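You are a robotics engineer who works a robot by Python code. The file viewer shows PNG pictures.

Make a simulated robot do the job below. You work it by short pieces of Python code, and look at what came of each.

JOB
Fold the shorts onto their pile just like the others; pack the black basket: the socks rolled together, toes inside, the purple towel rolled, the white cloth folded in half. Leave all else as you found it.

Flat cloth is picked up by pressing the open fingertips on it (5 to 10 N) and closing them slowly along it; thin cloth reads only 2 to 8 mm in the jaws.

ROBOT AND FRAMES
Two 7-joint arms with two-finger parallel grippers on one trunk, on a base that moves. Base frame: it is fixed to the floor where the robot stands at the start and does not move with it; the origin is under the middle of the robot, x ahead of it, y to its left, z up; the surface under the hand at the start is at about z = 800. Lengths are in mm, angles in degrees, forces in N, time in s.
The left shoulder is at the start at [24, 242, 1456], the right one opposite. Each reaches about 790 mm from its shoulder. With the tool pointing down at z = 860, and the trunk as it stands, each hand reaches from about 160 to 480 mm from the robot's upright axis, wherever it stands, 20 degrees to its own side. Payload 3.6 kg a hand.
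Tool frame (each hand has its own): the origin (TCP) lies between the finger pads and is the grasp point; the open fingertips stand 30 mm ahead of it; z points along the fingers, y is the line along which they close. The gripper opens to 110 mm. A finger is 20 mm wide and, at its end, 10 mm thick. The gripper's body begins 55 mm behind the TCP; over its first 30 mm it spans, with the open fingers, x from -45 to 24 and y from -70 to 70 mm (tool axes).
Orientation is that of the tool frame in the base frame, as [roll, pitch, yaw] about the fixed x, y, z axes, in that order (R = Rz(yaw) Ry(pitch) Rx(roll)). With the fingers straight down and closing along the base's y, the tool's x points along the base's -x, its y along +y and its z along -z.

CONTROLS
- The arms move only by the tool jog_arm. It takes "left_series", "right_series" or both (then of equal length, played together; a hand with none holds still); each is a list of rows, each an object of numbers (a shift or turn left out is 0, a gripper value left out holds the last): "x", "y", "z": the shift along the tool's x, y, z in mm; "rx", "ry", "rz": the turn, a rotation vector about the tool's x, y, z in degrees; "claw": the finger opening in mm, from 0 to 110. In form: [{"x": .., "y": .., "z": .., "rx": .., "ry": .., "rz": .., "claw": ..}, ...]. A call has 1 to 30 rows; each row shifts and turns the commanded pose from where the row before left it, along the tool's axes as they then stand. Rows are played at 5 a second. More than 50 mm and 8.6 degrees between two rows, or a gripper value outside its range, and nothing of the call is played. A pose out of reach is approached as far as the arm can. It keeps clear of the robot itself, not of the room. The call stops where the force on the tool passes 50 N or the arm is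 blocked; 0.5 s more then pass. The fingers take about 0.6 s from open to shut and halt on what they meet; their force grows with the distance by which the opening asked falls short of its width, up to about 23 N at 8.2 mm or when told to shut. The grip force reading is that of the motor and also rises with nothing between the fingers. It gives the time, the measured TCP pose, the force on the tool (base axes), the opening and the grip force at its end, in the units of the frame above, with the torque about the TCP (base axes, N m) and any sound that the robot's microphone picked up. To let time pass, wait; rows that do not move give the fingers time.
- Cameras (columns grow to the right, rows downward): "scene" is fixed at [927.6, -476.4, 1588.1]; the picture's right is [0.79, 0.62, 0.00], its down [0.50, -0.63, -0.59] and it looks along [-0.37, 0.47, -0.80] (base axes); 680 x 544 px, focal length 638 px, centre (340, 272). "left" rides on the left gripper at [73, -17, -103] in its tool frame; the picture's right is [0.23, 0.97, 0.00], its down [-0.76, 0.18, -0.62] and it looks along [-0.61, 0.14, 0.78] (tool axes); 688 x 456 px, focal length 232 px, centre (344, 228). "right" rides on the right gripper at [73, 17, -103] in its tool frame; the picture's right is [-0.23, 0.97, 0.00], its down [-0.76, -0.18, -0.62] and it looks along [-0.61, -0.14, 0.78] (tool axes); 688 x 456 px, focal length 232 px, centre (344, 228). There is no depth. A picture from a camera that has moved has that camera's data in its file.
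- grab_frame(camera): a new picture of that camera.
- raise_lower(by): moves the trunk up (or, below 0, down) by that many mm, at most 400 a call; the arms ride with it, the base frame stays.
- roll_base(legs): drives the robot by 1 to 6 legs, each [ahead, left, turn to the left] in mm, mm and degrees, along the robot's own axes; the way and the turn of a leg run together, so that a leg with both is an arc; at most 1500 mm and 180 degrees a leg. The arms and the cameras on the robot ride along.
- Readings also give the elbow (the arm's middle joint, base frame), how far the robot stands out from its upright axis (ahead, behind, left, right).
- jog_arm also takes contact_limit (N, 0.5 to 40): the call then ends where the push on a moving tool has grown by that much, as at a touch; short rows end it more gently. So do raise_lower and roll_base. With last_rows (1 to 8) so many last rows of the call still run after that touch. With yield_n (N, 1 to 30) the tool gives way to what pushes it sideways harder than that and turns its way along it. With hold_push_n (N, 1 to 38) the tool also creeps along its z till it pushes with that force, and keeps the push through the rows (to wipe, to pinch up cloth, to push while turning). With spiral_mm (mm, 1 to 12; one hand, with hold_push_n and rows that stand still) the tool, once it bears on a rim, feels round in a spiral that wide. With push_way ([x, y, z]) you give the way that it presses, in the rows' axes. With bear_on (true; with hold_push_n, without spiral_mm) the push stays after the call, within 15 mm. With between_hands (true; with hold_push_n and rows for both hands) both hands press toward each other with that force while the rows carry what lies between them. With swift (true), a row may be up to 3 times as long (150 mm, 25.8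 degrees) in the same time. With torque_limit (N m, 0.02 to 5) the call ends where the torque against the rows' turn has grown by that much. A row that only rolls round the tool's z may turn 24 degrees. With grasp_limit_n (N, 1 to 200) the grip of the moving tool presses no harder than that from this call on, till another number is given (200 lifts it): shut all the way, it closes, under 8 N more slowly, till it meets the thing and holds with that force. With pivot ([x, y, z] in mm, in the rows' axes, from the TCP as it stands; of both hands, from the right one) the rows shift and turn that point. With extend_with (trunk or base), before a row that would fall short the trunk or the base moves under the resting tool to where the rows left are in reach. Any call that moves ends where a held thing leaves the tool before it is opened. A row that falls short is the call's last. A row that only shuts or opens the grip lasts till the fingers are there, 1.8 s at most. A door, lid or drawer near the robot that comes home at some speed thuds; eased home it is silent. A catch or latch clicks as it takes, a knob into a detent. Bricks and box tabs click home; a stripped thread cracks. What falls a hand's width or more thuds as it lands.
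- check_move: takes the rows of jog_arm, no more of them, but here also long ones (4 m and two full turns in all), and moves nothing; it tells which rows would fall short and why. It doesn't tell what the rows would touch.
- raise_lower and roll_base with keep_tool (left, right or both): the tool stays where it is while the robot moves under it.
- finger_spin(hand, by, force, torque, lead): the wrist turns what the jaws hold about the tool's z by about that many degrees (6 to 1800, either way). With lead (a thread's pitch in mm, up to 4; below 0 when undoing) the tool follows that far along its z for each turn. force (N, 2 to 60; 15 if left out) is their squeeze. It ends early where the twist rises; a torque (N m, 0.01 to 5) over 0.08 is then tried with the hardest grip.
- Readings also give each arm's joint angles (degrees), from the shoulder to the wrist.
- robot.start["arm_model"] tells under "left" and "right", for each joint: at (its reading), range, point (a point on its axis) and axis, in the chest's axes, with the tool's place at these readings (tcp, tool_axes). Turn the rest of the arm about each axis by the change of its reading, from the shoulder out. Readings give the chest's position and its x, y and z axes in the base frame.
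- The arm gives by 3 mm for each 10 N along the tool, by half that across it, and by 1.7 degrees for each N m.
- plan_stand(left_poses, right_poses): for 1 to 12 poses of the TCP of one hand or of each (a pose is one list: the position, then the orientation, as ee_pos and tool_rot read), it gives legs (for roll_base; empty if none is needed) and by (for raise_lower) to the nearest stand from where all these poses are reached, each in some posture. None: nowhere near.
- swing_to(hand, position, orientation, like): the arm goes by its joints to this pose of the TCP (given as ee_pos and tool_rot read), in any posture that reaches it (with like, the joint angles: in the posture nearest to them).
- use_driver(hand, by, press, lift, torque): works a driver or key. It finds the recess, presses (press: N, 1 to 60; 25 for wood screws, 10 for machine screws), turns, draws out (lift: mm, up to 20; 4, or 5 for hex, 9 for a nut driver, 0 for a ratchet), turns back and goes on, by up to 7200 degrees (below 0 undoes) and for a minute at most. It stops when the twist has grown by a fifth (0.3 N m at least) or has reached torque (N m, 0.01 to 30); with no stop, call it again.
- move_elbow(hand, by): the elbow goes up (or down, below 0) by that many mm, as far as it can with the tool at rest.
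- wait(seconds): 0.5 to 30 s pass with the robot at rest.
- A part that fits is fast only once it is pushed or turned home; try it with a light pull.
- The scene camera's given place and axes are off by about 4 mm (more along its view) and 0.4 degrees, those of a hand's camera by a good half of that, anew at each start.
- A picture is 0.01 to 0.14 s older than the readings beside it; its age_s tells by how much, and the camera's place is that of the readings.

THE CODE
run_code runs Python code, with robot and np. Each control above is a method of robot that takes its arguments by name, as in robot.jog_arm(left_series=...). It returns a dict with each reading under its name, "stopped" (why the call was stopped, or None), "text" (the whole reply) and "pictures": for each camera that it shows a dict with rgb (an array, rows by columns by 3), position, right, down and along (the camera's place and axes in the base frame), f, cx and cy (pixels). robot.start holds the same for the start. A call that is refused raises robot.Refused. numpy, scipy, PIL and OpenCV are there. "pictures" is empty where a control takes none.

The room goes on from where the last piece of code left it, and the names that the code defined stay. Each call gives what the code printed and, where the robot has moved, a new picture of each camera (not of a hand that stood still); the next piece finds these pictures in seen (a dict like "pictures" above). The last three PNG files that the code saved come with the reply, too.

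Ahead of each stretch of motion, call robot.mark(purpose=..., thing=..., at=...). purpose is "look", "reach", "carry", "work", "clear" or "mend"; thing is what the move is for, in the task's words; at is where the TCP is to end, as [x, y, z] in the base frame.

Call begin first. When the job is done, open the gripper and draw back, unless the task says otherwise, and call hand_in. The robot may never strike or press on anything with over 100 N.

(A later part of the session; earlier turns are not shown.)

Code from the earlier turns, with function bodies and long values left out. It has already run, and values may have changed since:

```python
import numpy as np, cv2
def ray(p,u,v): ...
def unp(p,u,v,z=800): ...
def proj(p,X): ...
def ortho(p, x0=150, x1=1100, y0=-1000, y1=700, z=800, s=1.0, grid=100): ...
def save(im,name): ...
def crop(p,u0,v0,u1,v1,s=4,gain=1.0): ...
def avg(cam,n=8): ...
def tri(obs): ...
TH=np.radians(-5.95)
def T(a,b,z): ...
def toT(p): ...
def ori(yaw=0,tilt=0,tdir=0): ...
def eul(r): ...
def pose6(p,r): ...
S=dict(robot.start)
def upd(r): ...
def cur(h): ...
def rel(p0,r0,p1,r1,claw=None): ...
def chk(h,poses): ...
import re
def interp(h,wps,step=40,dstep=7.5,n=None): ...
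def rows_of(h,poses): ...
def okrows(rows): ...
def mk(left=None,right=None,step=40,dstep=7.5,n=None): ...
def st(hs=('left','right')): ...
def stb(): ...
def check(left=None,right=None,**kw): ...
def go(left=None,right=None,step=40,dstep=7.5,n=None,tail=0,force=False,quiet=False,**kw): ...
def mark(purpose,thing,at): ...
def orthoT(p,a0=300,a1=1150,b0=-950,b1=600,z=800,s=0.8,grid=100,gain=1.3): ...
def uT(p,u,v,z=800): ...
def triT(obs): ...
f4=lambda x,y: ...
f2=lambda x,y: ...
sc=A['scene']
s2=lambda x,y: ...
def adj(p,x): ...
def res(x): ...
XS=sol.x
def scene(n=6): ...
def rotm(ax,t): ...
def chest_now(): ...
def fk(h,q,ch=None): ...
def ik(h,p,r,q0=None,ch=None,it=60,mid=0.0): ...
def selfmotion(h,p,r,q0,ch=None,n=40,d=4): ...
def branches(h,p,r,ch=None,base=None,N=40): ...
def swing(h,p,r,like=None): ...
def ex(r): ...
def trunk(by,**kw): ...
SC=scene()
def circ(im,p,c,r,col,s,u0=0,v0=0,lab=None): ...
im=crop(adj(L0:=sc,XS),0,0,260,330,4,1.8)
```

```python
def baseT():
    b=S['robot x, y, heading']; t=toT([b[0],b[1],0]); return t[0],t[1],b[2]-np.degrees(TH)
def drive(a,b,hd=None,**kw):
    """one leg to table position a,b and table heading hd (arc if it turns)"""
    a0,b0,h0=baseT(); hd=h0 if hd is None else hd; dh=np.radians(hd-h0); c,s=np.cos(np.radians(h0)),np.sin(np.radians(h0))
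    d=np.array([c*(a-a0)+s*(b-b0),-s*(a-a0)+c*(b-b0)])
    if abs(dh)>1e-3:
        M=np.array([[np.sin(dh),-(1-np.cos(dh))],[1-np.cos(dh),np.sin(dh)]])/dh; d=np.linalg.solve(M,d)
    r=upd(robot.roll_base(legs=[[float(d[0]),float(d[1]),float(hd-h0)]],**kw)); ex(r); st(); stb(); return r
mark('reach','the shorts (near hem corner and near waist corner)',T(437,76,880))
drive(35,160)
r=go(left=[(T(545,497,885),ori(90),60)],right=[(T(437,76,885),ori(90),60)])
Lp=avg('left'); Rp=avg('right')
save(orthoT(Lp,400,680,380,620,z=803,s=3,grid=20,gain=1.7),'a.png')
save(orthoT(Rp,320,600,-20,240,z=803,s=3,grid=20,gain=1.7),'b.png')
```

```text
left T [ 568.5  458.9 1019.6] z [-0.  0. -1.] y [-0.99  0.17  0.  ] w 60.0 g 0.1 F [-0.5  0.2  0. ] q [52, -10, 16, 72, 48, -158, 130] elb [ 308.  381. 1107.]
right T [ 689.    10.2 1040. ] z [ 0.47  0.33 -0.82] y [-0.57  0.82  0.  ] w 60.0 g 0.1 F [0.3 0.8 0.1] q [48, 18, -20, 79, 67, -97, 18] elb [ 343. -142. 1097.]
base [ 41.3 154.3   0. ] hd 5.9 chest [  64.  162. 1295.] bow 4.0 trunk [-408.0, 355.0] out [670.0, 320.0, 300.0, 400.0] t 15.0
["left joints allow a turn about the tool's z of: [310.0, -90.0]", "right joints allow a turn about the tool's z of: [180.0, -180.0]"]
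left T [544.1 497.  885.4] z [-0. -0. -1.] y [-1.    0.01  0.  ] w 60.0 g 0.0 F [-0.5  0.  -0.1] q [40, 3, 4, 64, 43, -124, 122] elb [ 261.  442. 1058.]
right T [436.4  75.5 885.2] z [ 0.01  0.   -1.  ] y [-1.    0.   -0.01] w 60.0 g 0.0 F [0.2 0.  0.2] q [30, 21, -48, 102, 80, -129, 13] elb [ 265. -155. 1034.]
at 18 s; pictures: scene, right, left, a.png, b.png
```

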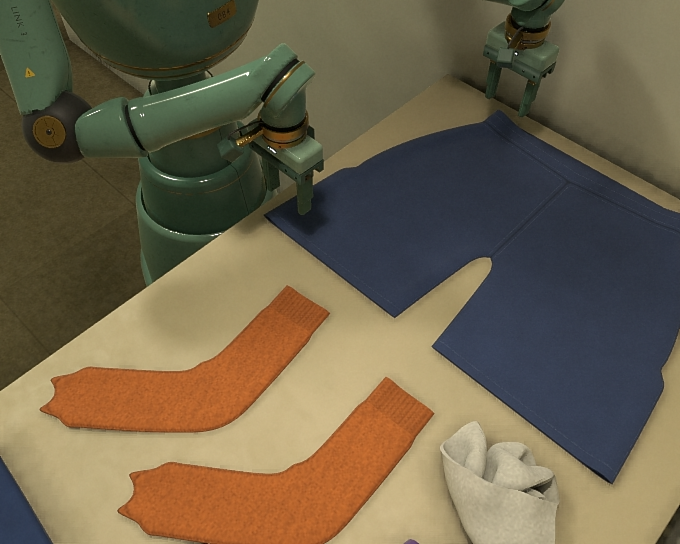

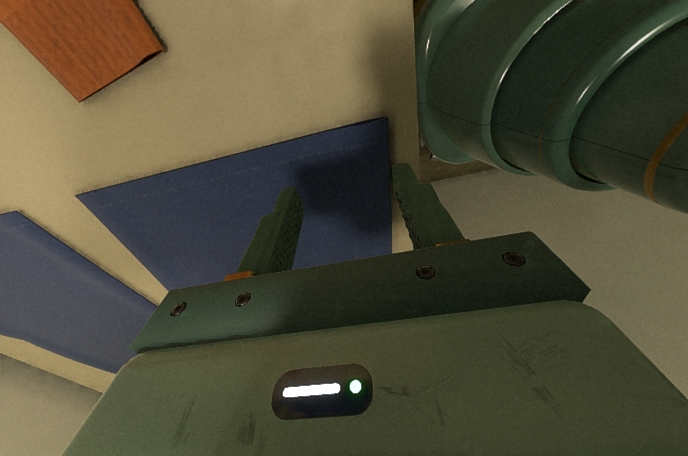

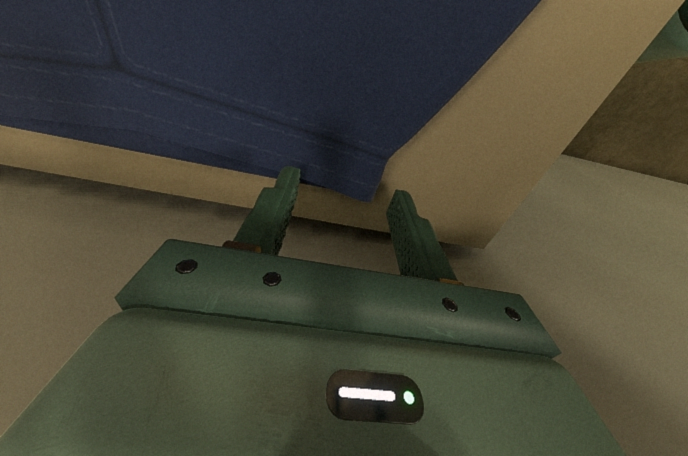

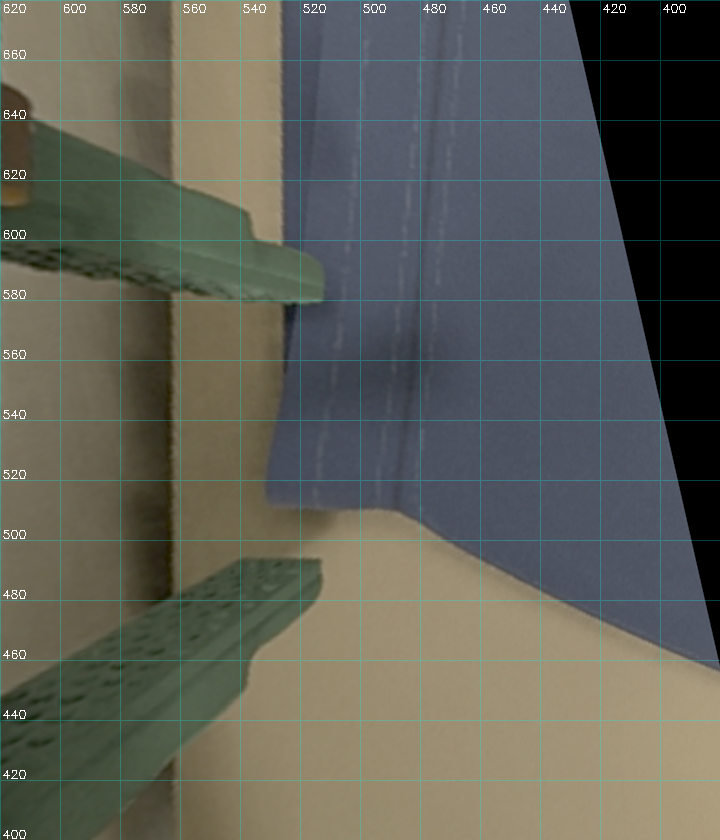

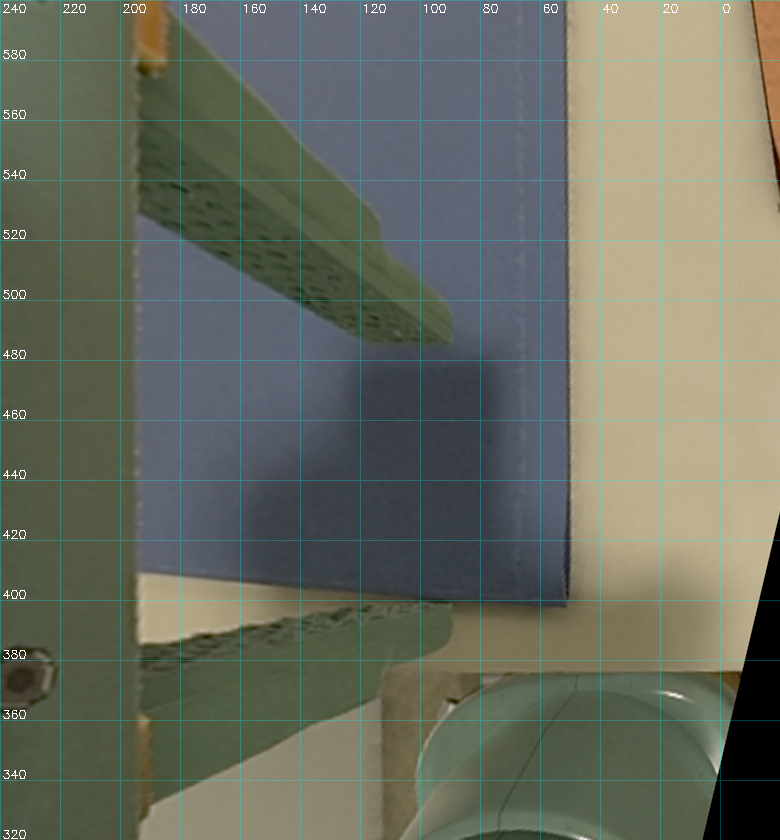

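```python
def pinch(hs,push=7,w1=0,rate=6,pre=3,post=2,**kw):
    ser={}
    n=int(np.ceil(max(S[h+'_width']-w1 for h in hs)/rate))
    for h in hs:
        w0=S[h+'_width']
        ser[h+'_series']=[{'x':0}]*pre+[{'claw':float(c)} for c in np.linspace(w0,w1,n+1)[1:]]+[{'x':0}]*post
    r=upd(robot.jog_arm(hold_push_n=push,**ser,**kw)); ex(r); st(hs); return r
mark('reach','the shorts (near hem corner and near waist corner)',T(436,75,833))
r=go(left=[(T(547,504,846),ori(90))],right=[(T(436,75,846),ori(90))],step=25)
r=upd(robot.jog_arm(left_series=[{'z':3}]*2+[{'x':0}]*4,right_series=[{'z':3}]*2+[{'x':0}]*4,hold_push_n=7)); ex(r); st()
```

```text
["left joints allow a turn about the tool's z of: [300.0, -90.0]", "right joints allow a turn about the tool's z of: [160.0, -180.0]"]
left T [547.3 504.1 846.1] z [ 0.  0. -1.] y [-1. -0. -0.] w 60.0 g 0.1 F [-0.1  0.2  0.1] q [41, 5, 0, 54, 40, -110, 116] elb [ 262.  455. 1062.]
right T [435.8  75.1 846.1] z [-0.   -0.01 -1.  ] y [-1.  0.  0.] w 60.0 g 0.1 F [0.2 0.2 0. ] q [27, 20, -48, 96, 72, -121, 5] elb [ 253. -147. 1025.]
left T [546.8 504.4 829.9] z [ 0.    0.01 -1.  ] y [-1. -0. -0.] w 60.0 g 0.1 F [-2.  -0.3  7. ] q [41, 6, -1, 50, 38, -105, 114] elb [ 264.  457. 1064.]
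right T [435.7  74.8 834.9] z [ 0.  0. -1.] y [-1. -0. -0.] w 60.2 g 0.8 F [ 1.7 -0.4  6.8] q [27, 20, -48, 95, 69, -117, 2] elb [ 250. -148. 1023.]
at 20 s; pictures: scene, right, left
```

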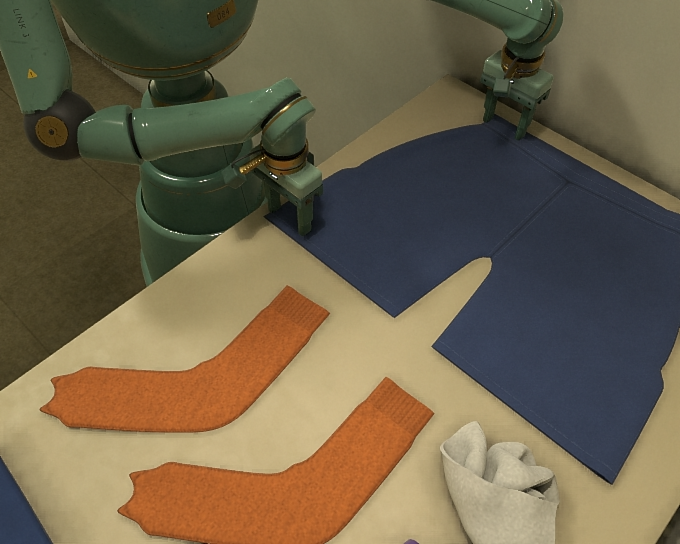

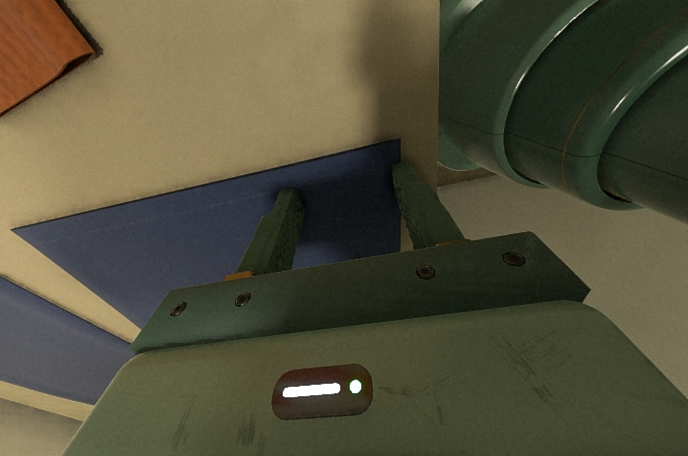

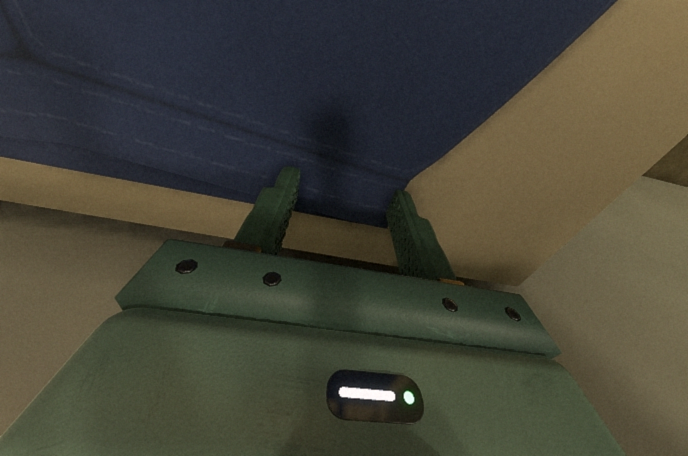

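```python
r=pinch(['left','right'],pre=0)
```

```text
left T [547.8 503.2 830.5] z [ 0. -0. -1.] y [-1. -0. -0.] w 9.2 g 21.2 F [-0.7 -2.   6.2] q [42, 6, -1, 49, 38, -105, 114] elb [ 266.  456. 1065.]
right T [435.9  75.4 835.1] z [-0.    0.01 -1.  ] y [-1. -0.  0.] w 11.0 g 22.4 F [1.  1.3 7.4] q [27, 20, -48, 94, 69, -117, 2] elb [ 251. -147. 1024.]
at 25 s; pictures: scene, right, left
```

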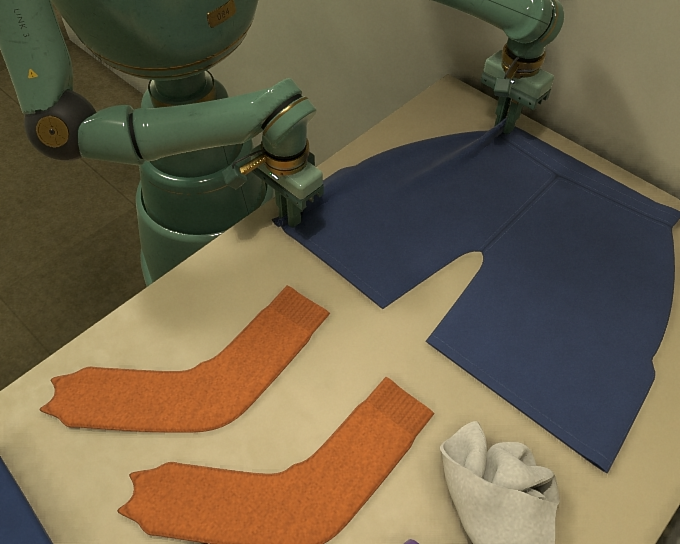

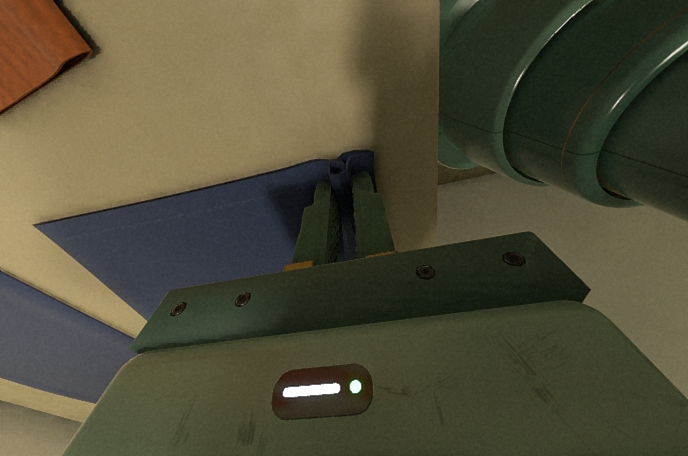

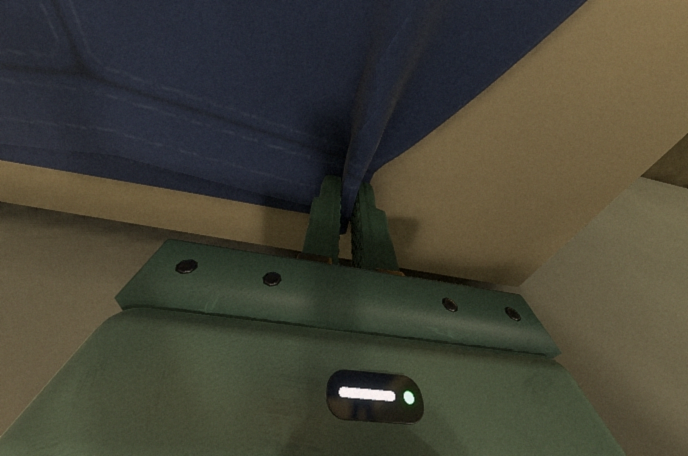

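```python
mark('work','the shorts',T(300,76,925))
r=go(left=[(T(525,503,880),ori(90)),(T(412,503,915),ori(90))],right=[(T(414,76,885),ori(90)),(T(300,76,925),ori(90))],step=22)
SC=scene(); save(orthoT(SC,300,1100,-100,600,z=803,s=1.3,grid=50,gain=1.6),'a.png')
```

```text
["left joints allow a turn about the tool's z of: [330.0, 0.0]", "right joints allow a turn about the tool's z of: [120.0, -220.0]"]
left T [410.6 503.1 911.3] z [-0.  0. -1.] y [-1. -0.  0.] w 8.9 g 20.5 F [-0.4 -0.6 -0.4] q [20, -10, 20, 105, 50, -155, 126] elb [ 171.  373. 1003.]
right T [300.   75.8 922.5] z [-0.01 -0.01 -1.  ] y [-1.   -0.    0.01] w 10.7 g 21.3 F [ 0.6  1.1 -0.6] q [27, 30, -63, 130, 92, -143, 48] elb [ 243. -196. 1037.]
at 27 s; pictures: scene, right, left, a.png
```

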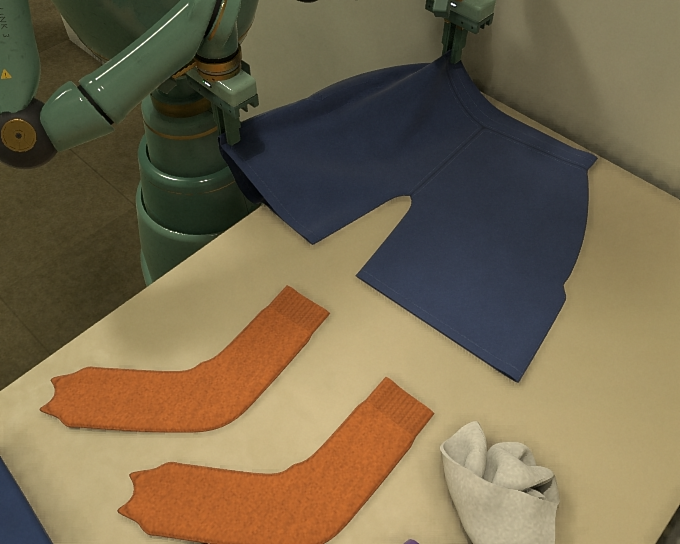

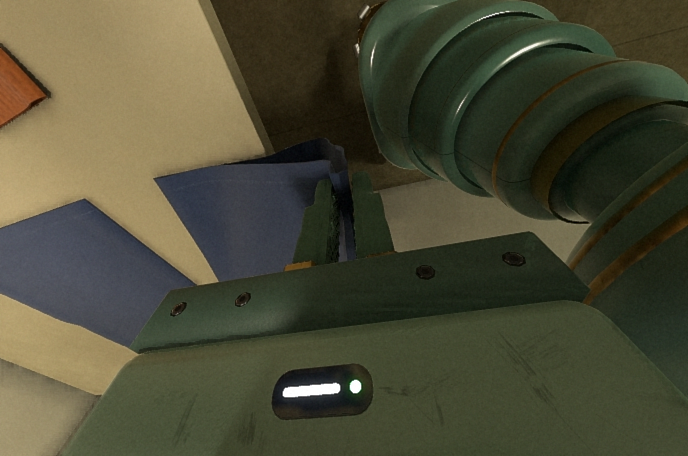

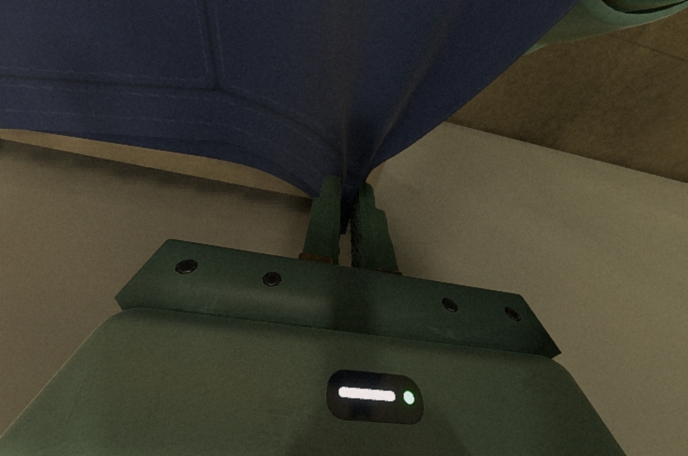

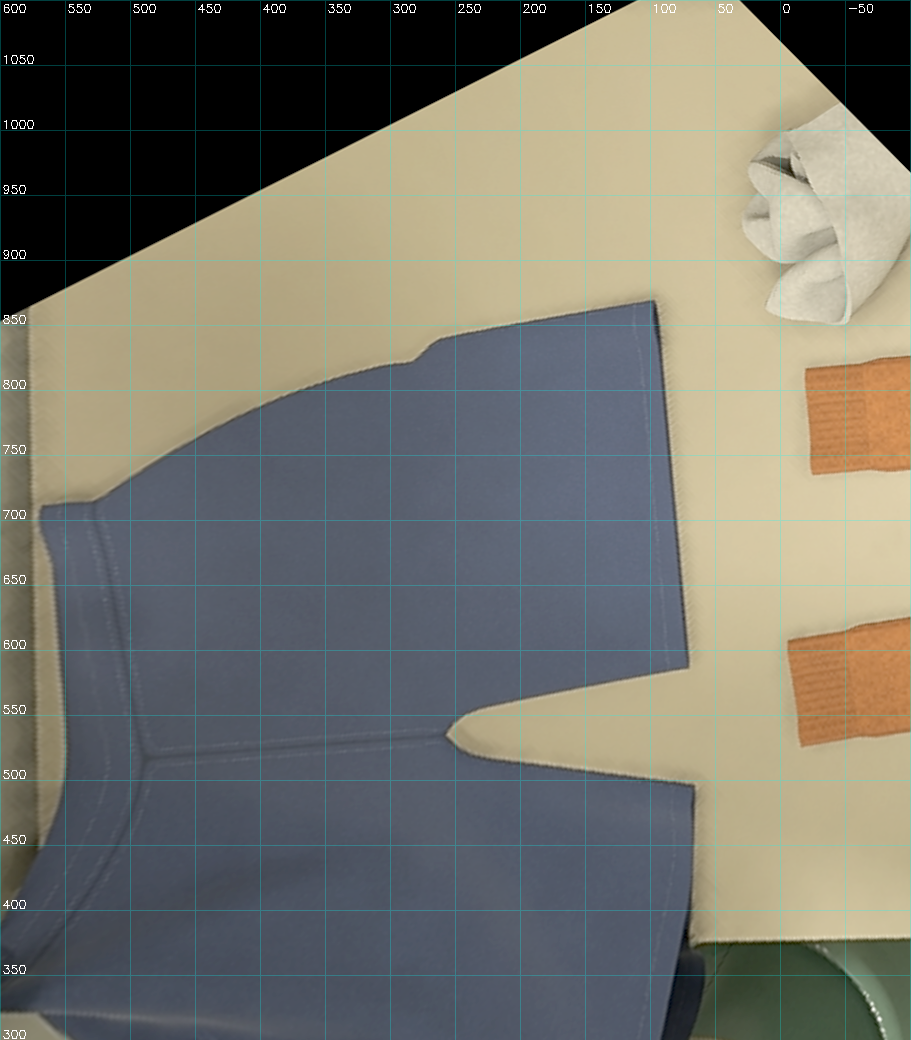

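```python
print('wall',[uT(seen['left'],u,v,0) for u,v in [(444,123),(680,181)]])
mark('work','the shorts (fold leg onto leg)',T(640,95,1070))
r=go(left=[(T(418,503,917),ori(90,10)),(T(432,503,920),ori(90,18))],right=[(T(350,82,1005),ori(90,18)),(T(452,92,1072),ori(90,35))],step=25)
a0,b0,h0=baseT(); drive(a0+188,b0)
```

```text
wall [array([-32.8, 588.2,   0. ]), array([-1273.9,   569.2,    -0. ])]
["left joints allow a turn about the tool's z of: [330.0, -20.0]", "right joints allow a turn about the tool's z of: [120.0, -220.0]"]
left T [432.7 502.5 920.2] z [ 0.31 -0.   -0.95] y [-0.95 -0.   -0.31] w 8.8 g 20.6 F [-0.7 -0.6 -0.1] q [11, -1, 13, 112, 49, -128, 118] elb [124. 413. 987.]
right T [ 452.    92.  1071.7] z [ 0.57 -0.   -0.82] y [-0.82 -0.   -0.57] w 7.3 g 13.2 F [ 0.4  1.4 -0.7] q [65, 31, -76, 132, 88, -140, 54] elb [ 370. -188. 1164.]
left T [615.8 501.1 920.3] z [ 0.3  -0.   -0.95] y [-0.95  0.   -0.3 ] w 8.8 g 21.5 F [ 0.1 -0.5 -0.2] q [11, -1, 13, 112, 49, -128, 118] elb [307. 412. 987.]
right T [ 634.1   90.3 1071.6] z [ 0.57 -0.01 -0.82] y [-0.82 -0.   -0.57] w 7.3 g 13.7 F [ 0.2  1.3 -0.5] q [65, 31, -76, 132, 88, -140, 54] elb [ 551. -189. 1164.]
base [224.3 159.7   0. ] hd 6.0 chest [ 246.  160. 1294.] bow 4.0 trunk [-408.0, 355.0] out [470.0, 320.0, 370.0, 450.0] t 32.9
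at 33 s; pictures: scene, right, left
```

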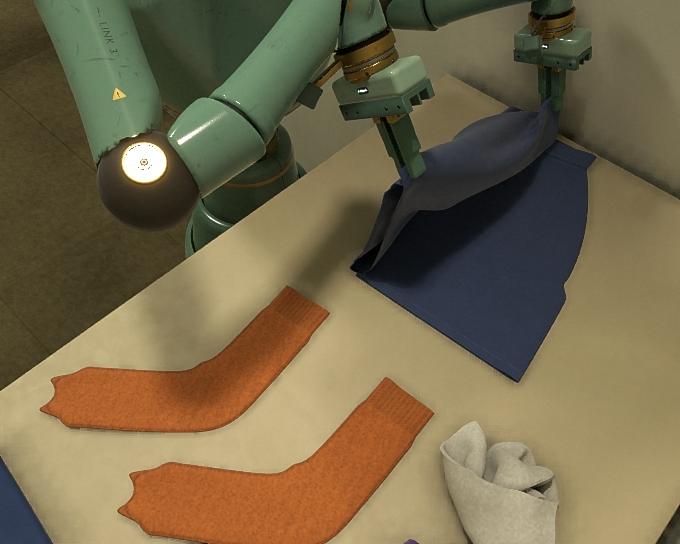

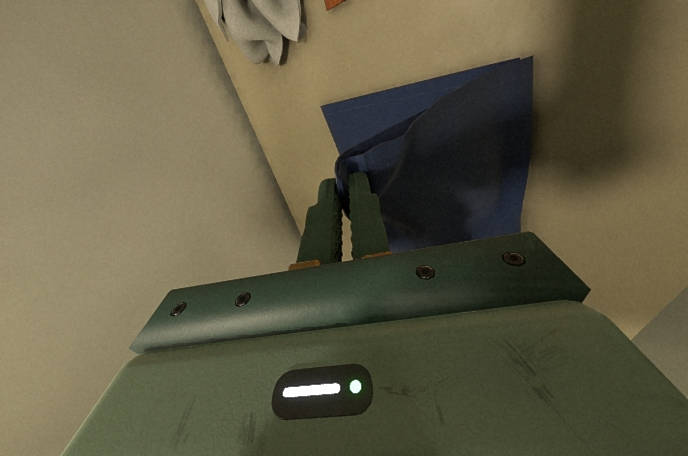

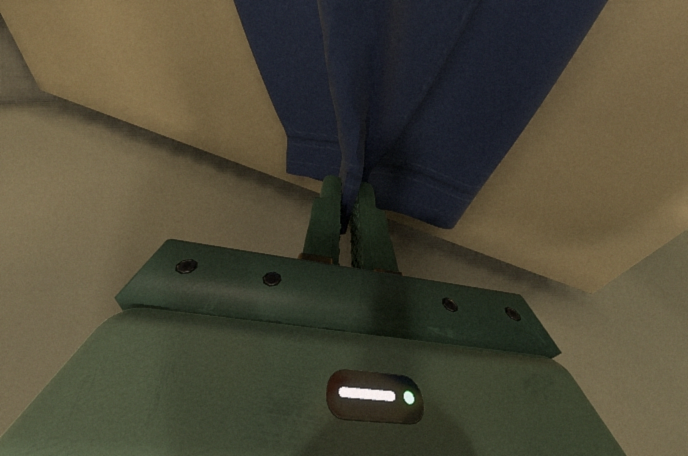

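```python
SC=scene(); Rp=avg('right'); Lp=avg('left')
save(crop(SC,330,80,620,330,4,2.0),'a.png'); save(crop(Rp,290,30,560,280,4,2.4),'b.png'); save(crop(Lp,200,0,620,260,3,2.2),'c.png')
```

```text
at 34 s; pictures: a.png, b.png, c.png
```

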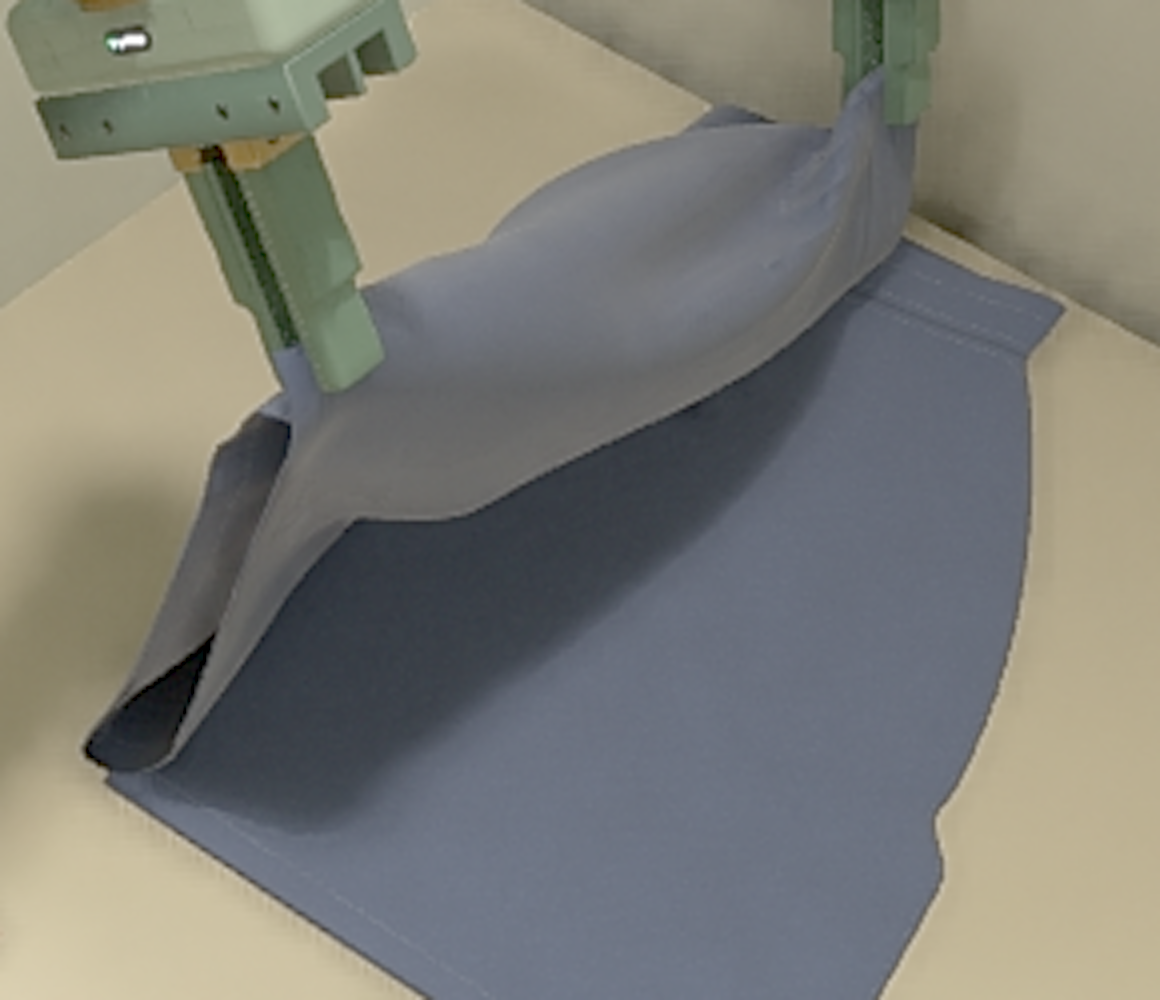

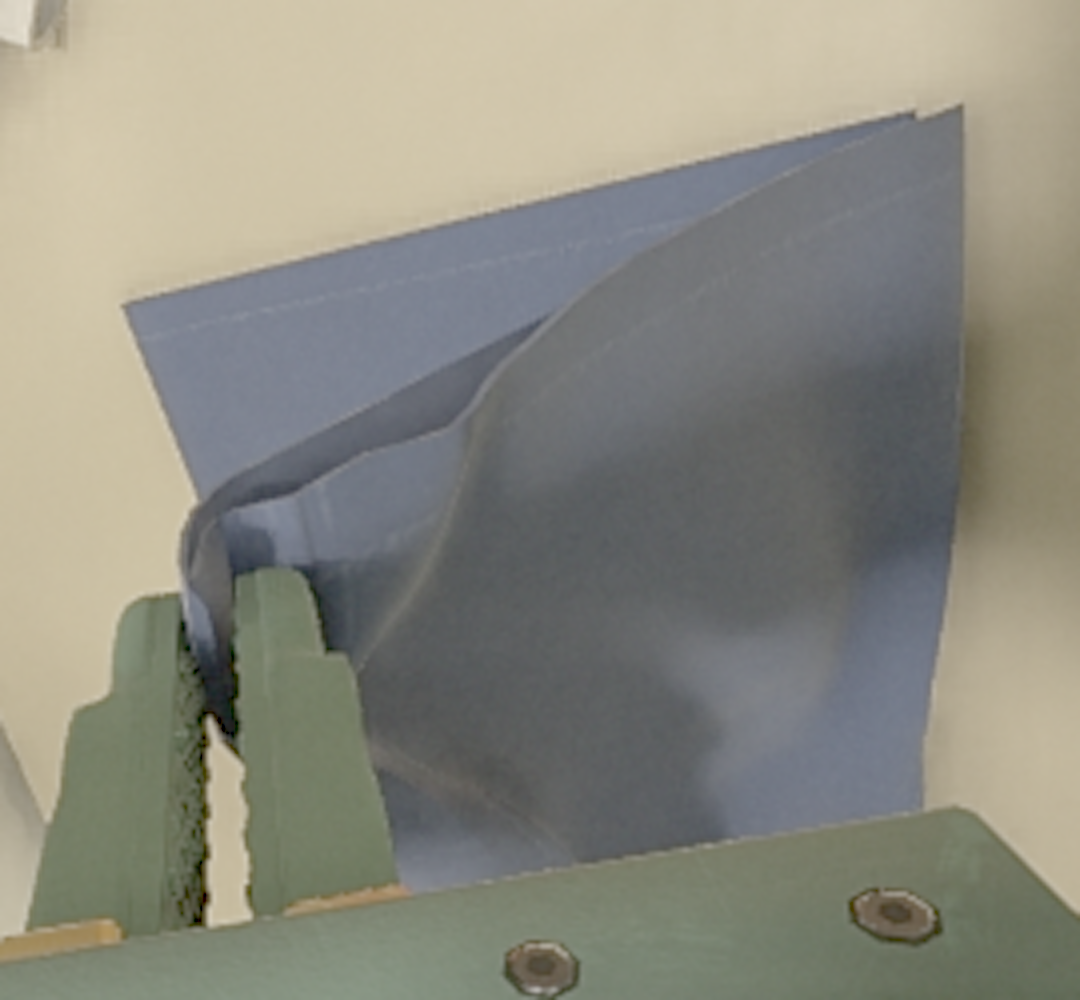

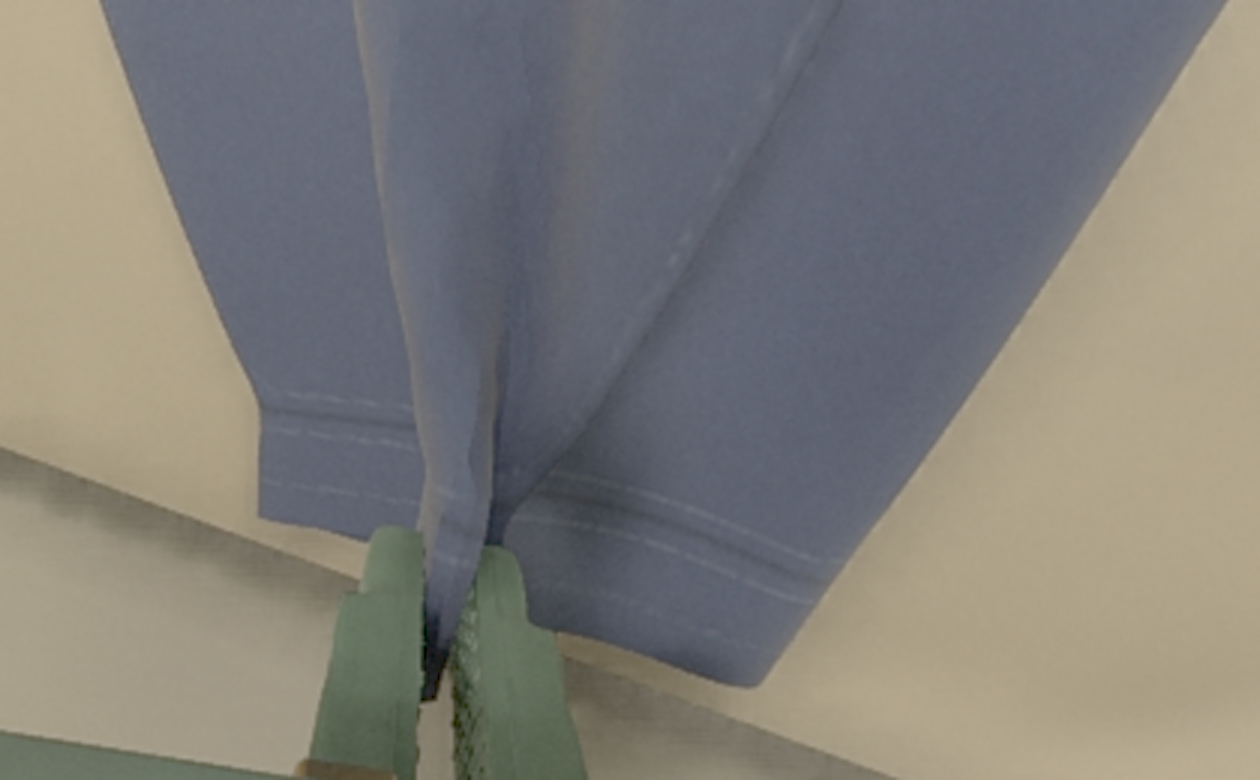

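```python
mark('work','the shorts (fold leg onto leg)',T(800,116,852))
trunk(-45)
r=go(left=[(T(634,510,868),ori(90,8,60)),(T(648,518,849),ori(90,10,90))],right=[(T(745,105,945),ori(90,16)),(T(803,116,853),ori(90,0))],step=25)
SC=scene(); save(orthoT(SC,450,950,0,600,z=808,s=1.8,grid=50,gain=1.8),'a.png')
```

```text
left T [615.  501.  875.9] z [ 0.31 -0.   -0.95] y [-0.95  0.   -0.31] w 8.8 g 21.3 F [ 0.2 -0.6 -0.4] q [11, -1, 13, 114, 50, -129, 118] elb [308. 411. 940.]
right T [ 632.6   90.9 1027.4] z [ 0.57 -0.01 -0.82] y [-0.82 -0.   -0.57] w 7.2 g 13.8 F [ 0.2  1.3 -0.3] q [86, 32, -95, 134, 86, -124, 59] elb [ 587. -191. 1197.]
base [223.9 159.8   0. ] hd 6.0 chest [ 255.  162. 1250.] bow 5.6 trunk [-363.0, 400.0] out [470.0, 320.0, 370.0, 440.0] t 34.8
["left joints allow a turn about the tool's z of: [330.0, -60.0]", "right joints allow a turn about the tool's z of: [190.0, -150.0]"]
left T [648.3 518.4 848.4] z [ 0.    0.17 -0.98] y [-1.  0. -0.] w 8.9 g 21.6 F [-0.4 -1.1  0. ] q [24, 0, 8, 92, 39, -138, 125] elb [376. 418. 961.]
right T [803.8 116.3 851.9] z [-0.  0. -1.] y [-1.  0.  0.] w 7.4 g 14.4 F [0.1 0.7 0.3] q [70, 7, -80, 44, 95, -92, -19] elb [ 584.  -56. 1120.]
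at 38 s; pictures: scene, right, left, a.png
```

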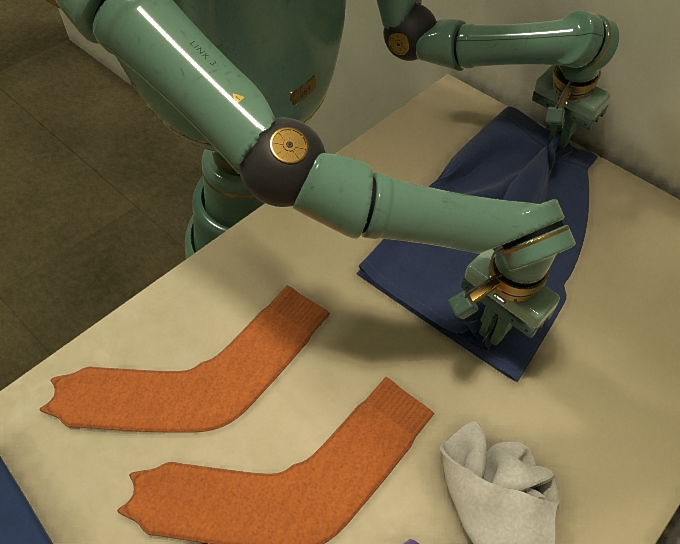

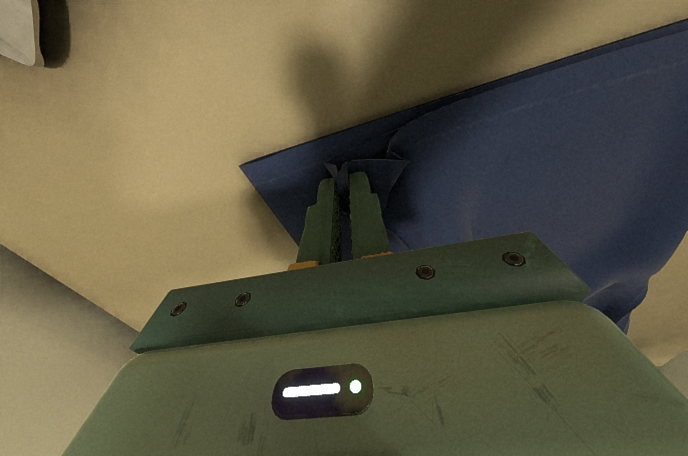

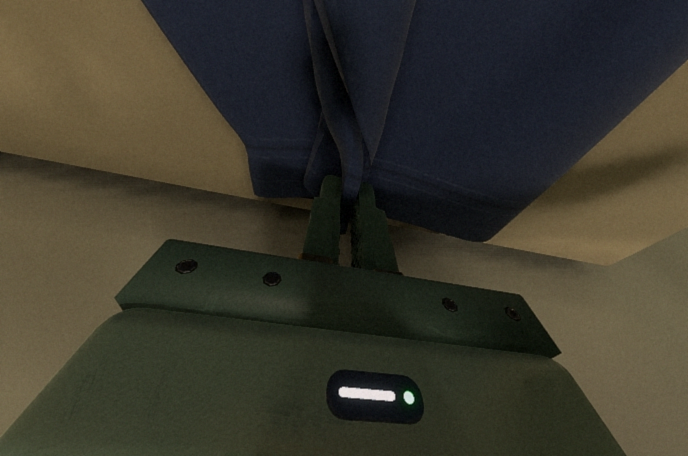

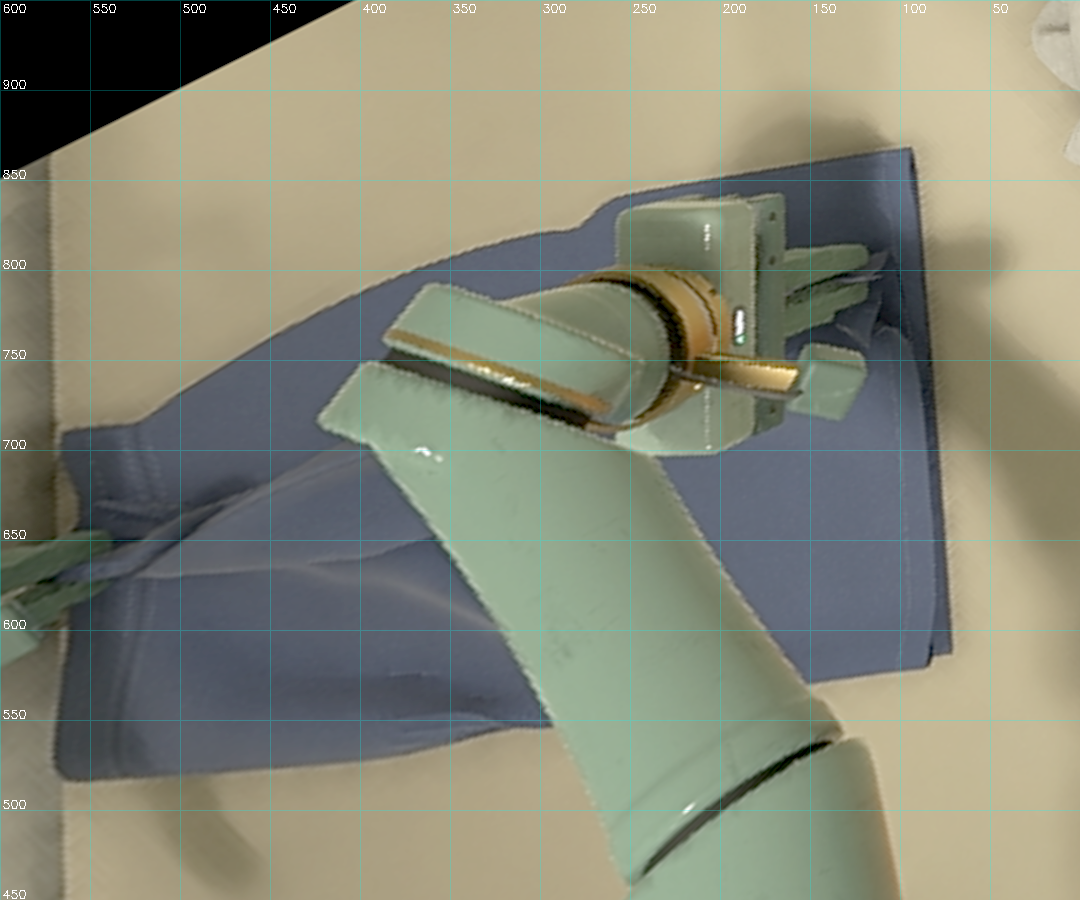

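```python
mark('clear','the shorts',T(850,118,900))
r=go(left=[(T(654,518,849),ori(90,10,90),36),(T(700,516,853),ori(90,10,90),44),(T(725,490,905),ori(90,10,80),50)],
     right=[(T(809,116,852),ori(90,0),34),(T(855,118,853),ori(90,12),42),(T(872,125,905),ori(90,22),50)],step=18,dstep=5)
SC=scene(); save(orthoT(SC,450,950,0,600,z=808,s=1.8,grid=50,gain=1.8),'a.png')
```

```text
["left joints allow a turn about the tool's z of: [330.0, -70.0]", "right joints allow a turn about the tool's z of: [190.0, -160.0]"]
left T [725.6 490.5 904.8] z [ 0.03  0.17 -0.99] y [-1.   -0.   -0.03] w 49.9 g 0.0 F [-0.1  0.1 -0.2] q [40, -4, 6, 80, 37, -141, 129] elb [ 448.  405. 1005.]
right T [871.8 124.8 905.3] z [ 0.38 -0.   -0.93] y [-0.93  0.   -0.38] w 50.5 g 0.0 F [0.3 0.3 0. ] q [76, 10, -86, 53, 77, -77, -13] elb [ 596.  -71. 1145.]
at 40 s; pictures: scene, right, left, a.png
```

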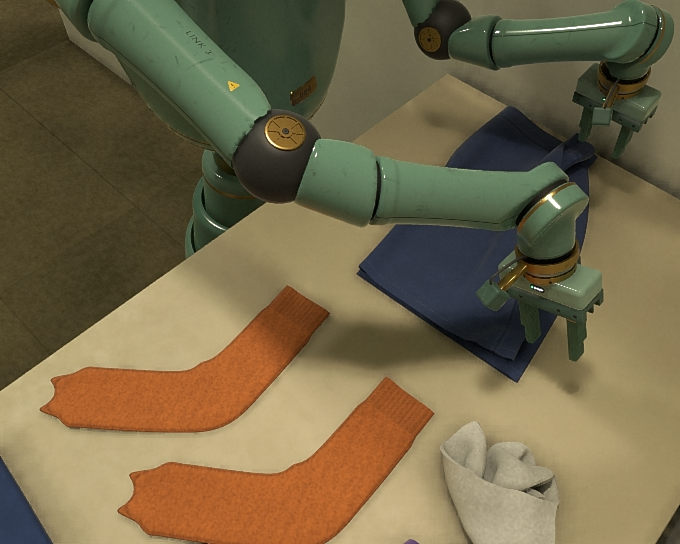

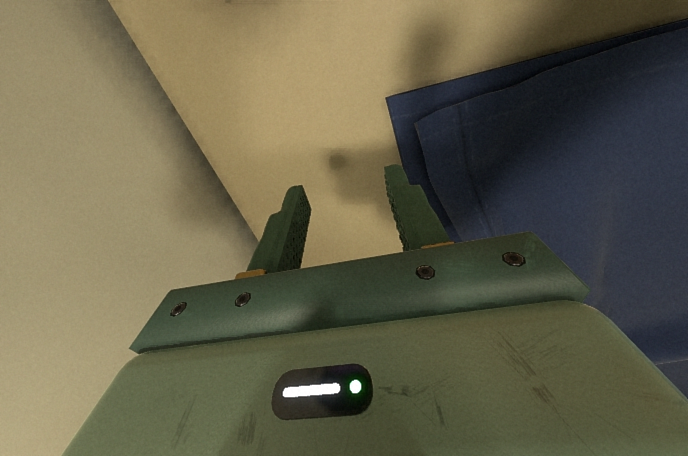

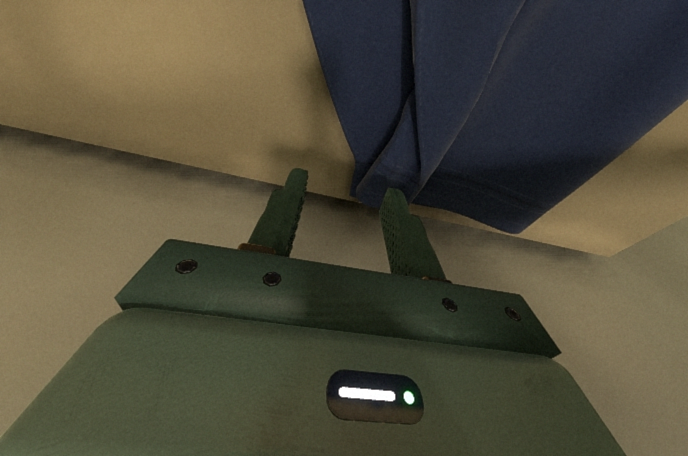

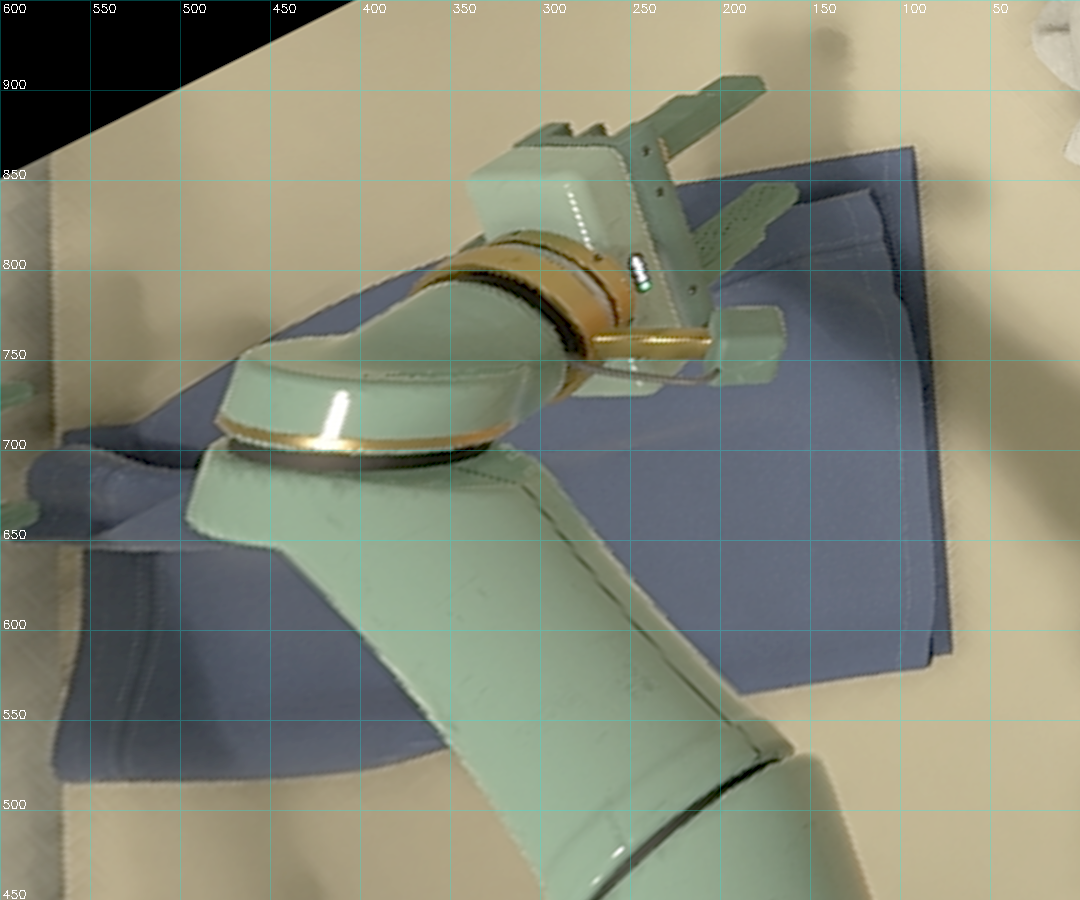

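```python
Lp=avg('left'); Rp=avg('right')
save(crop(Lp,270,0,620,260,3,2.3),'a.png'); save(orthoT(Lp,480,850,300,600,z=815,s=2.5,grid=50,gain=2.2),'b.png'); save(orthoT(Rp,500,900,50,400,z=812,s=2.5,grid=50,gain=2.2),'c.png')
```

```text
at 40 s; pictures: a.png, b.png, c.png
```

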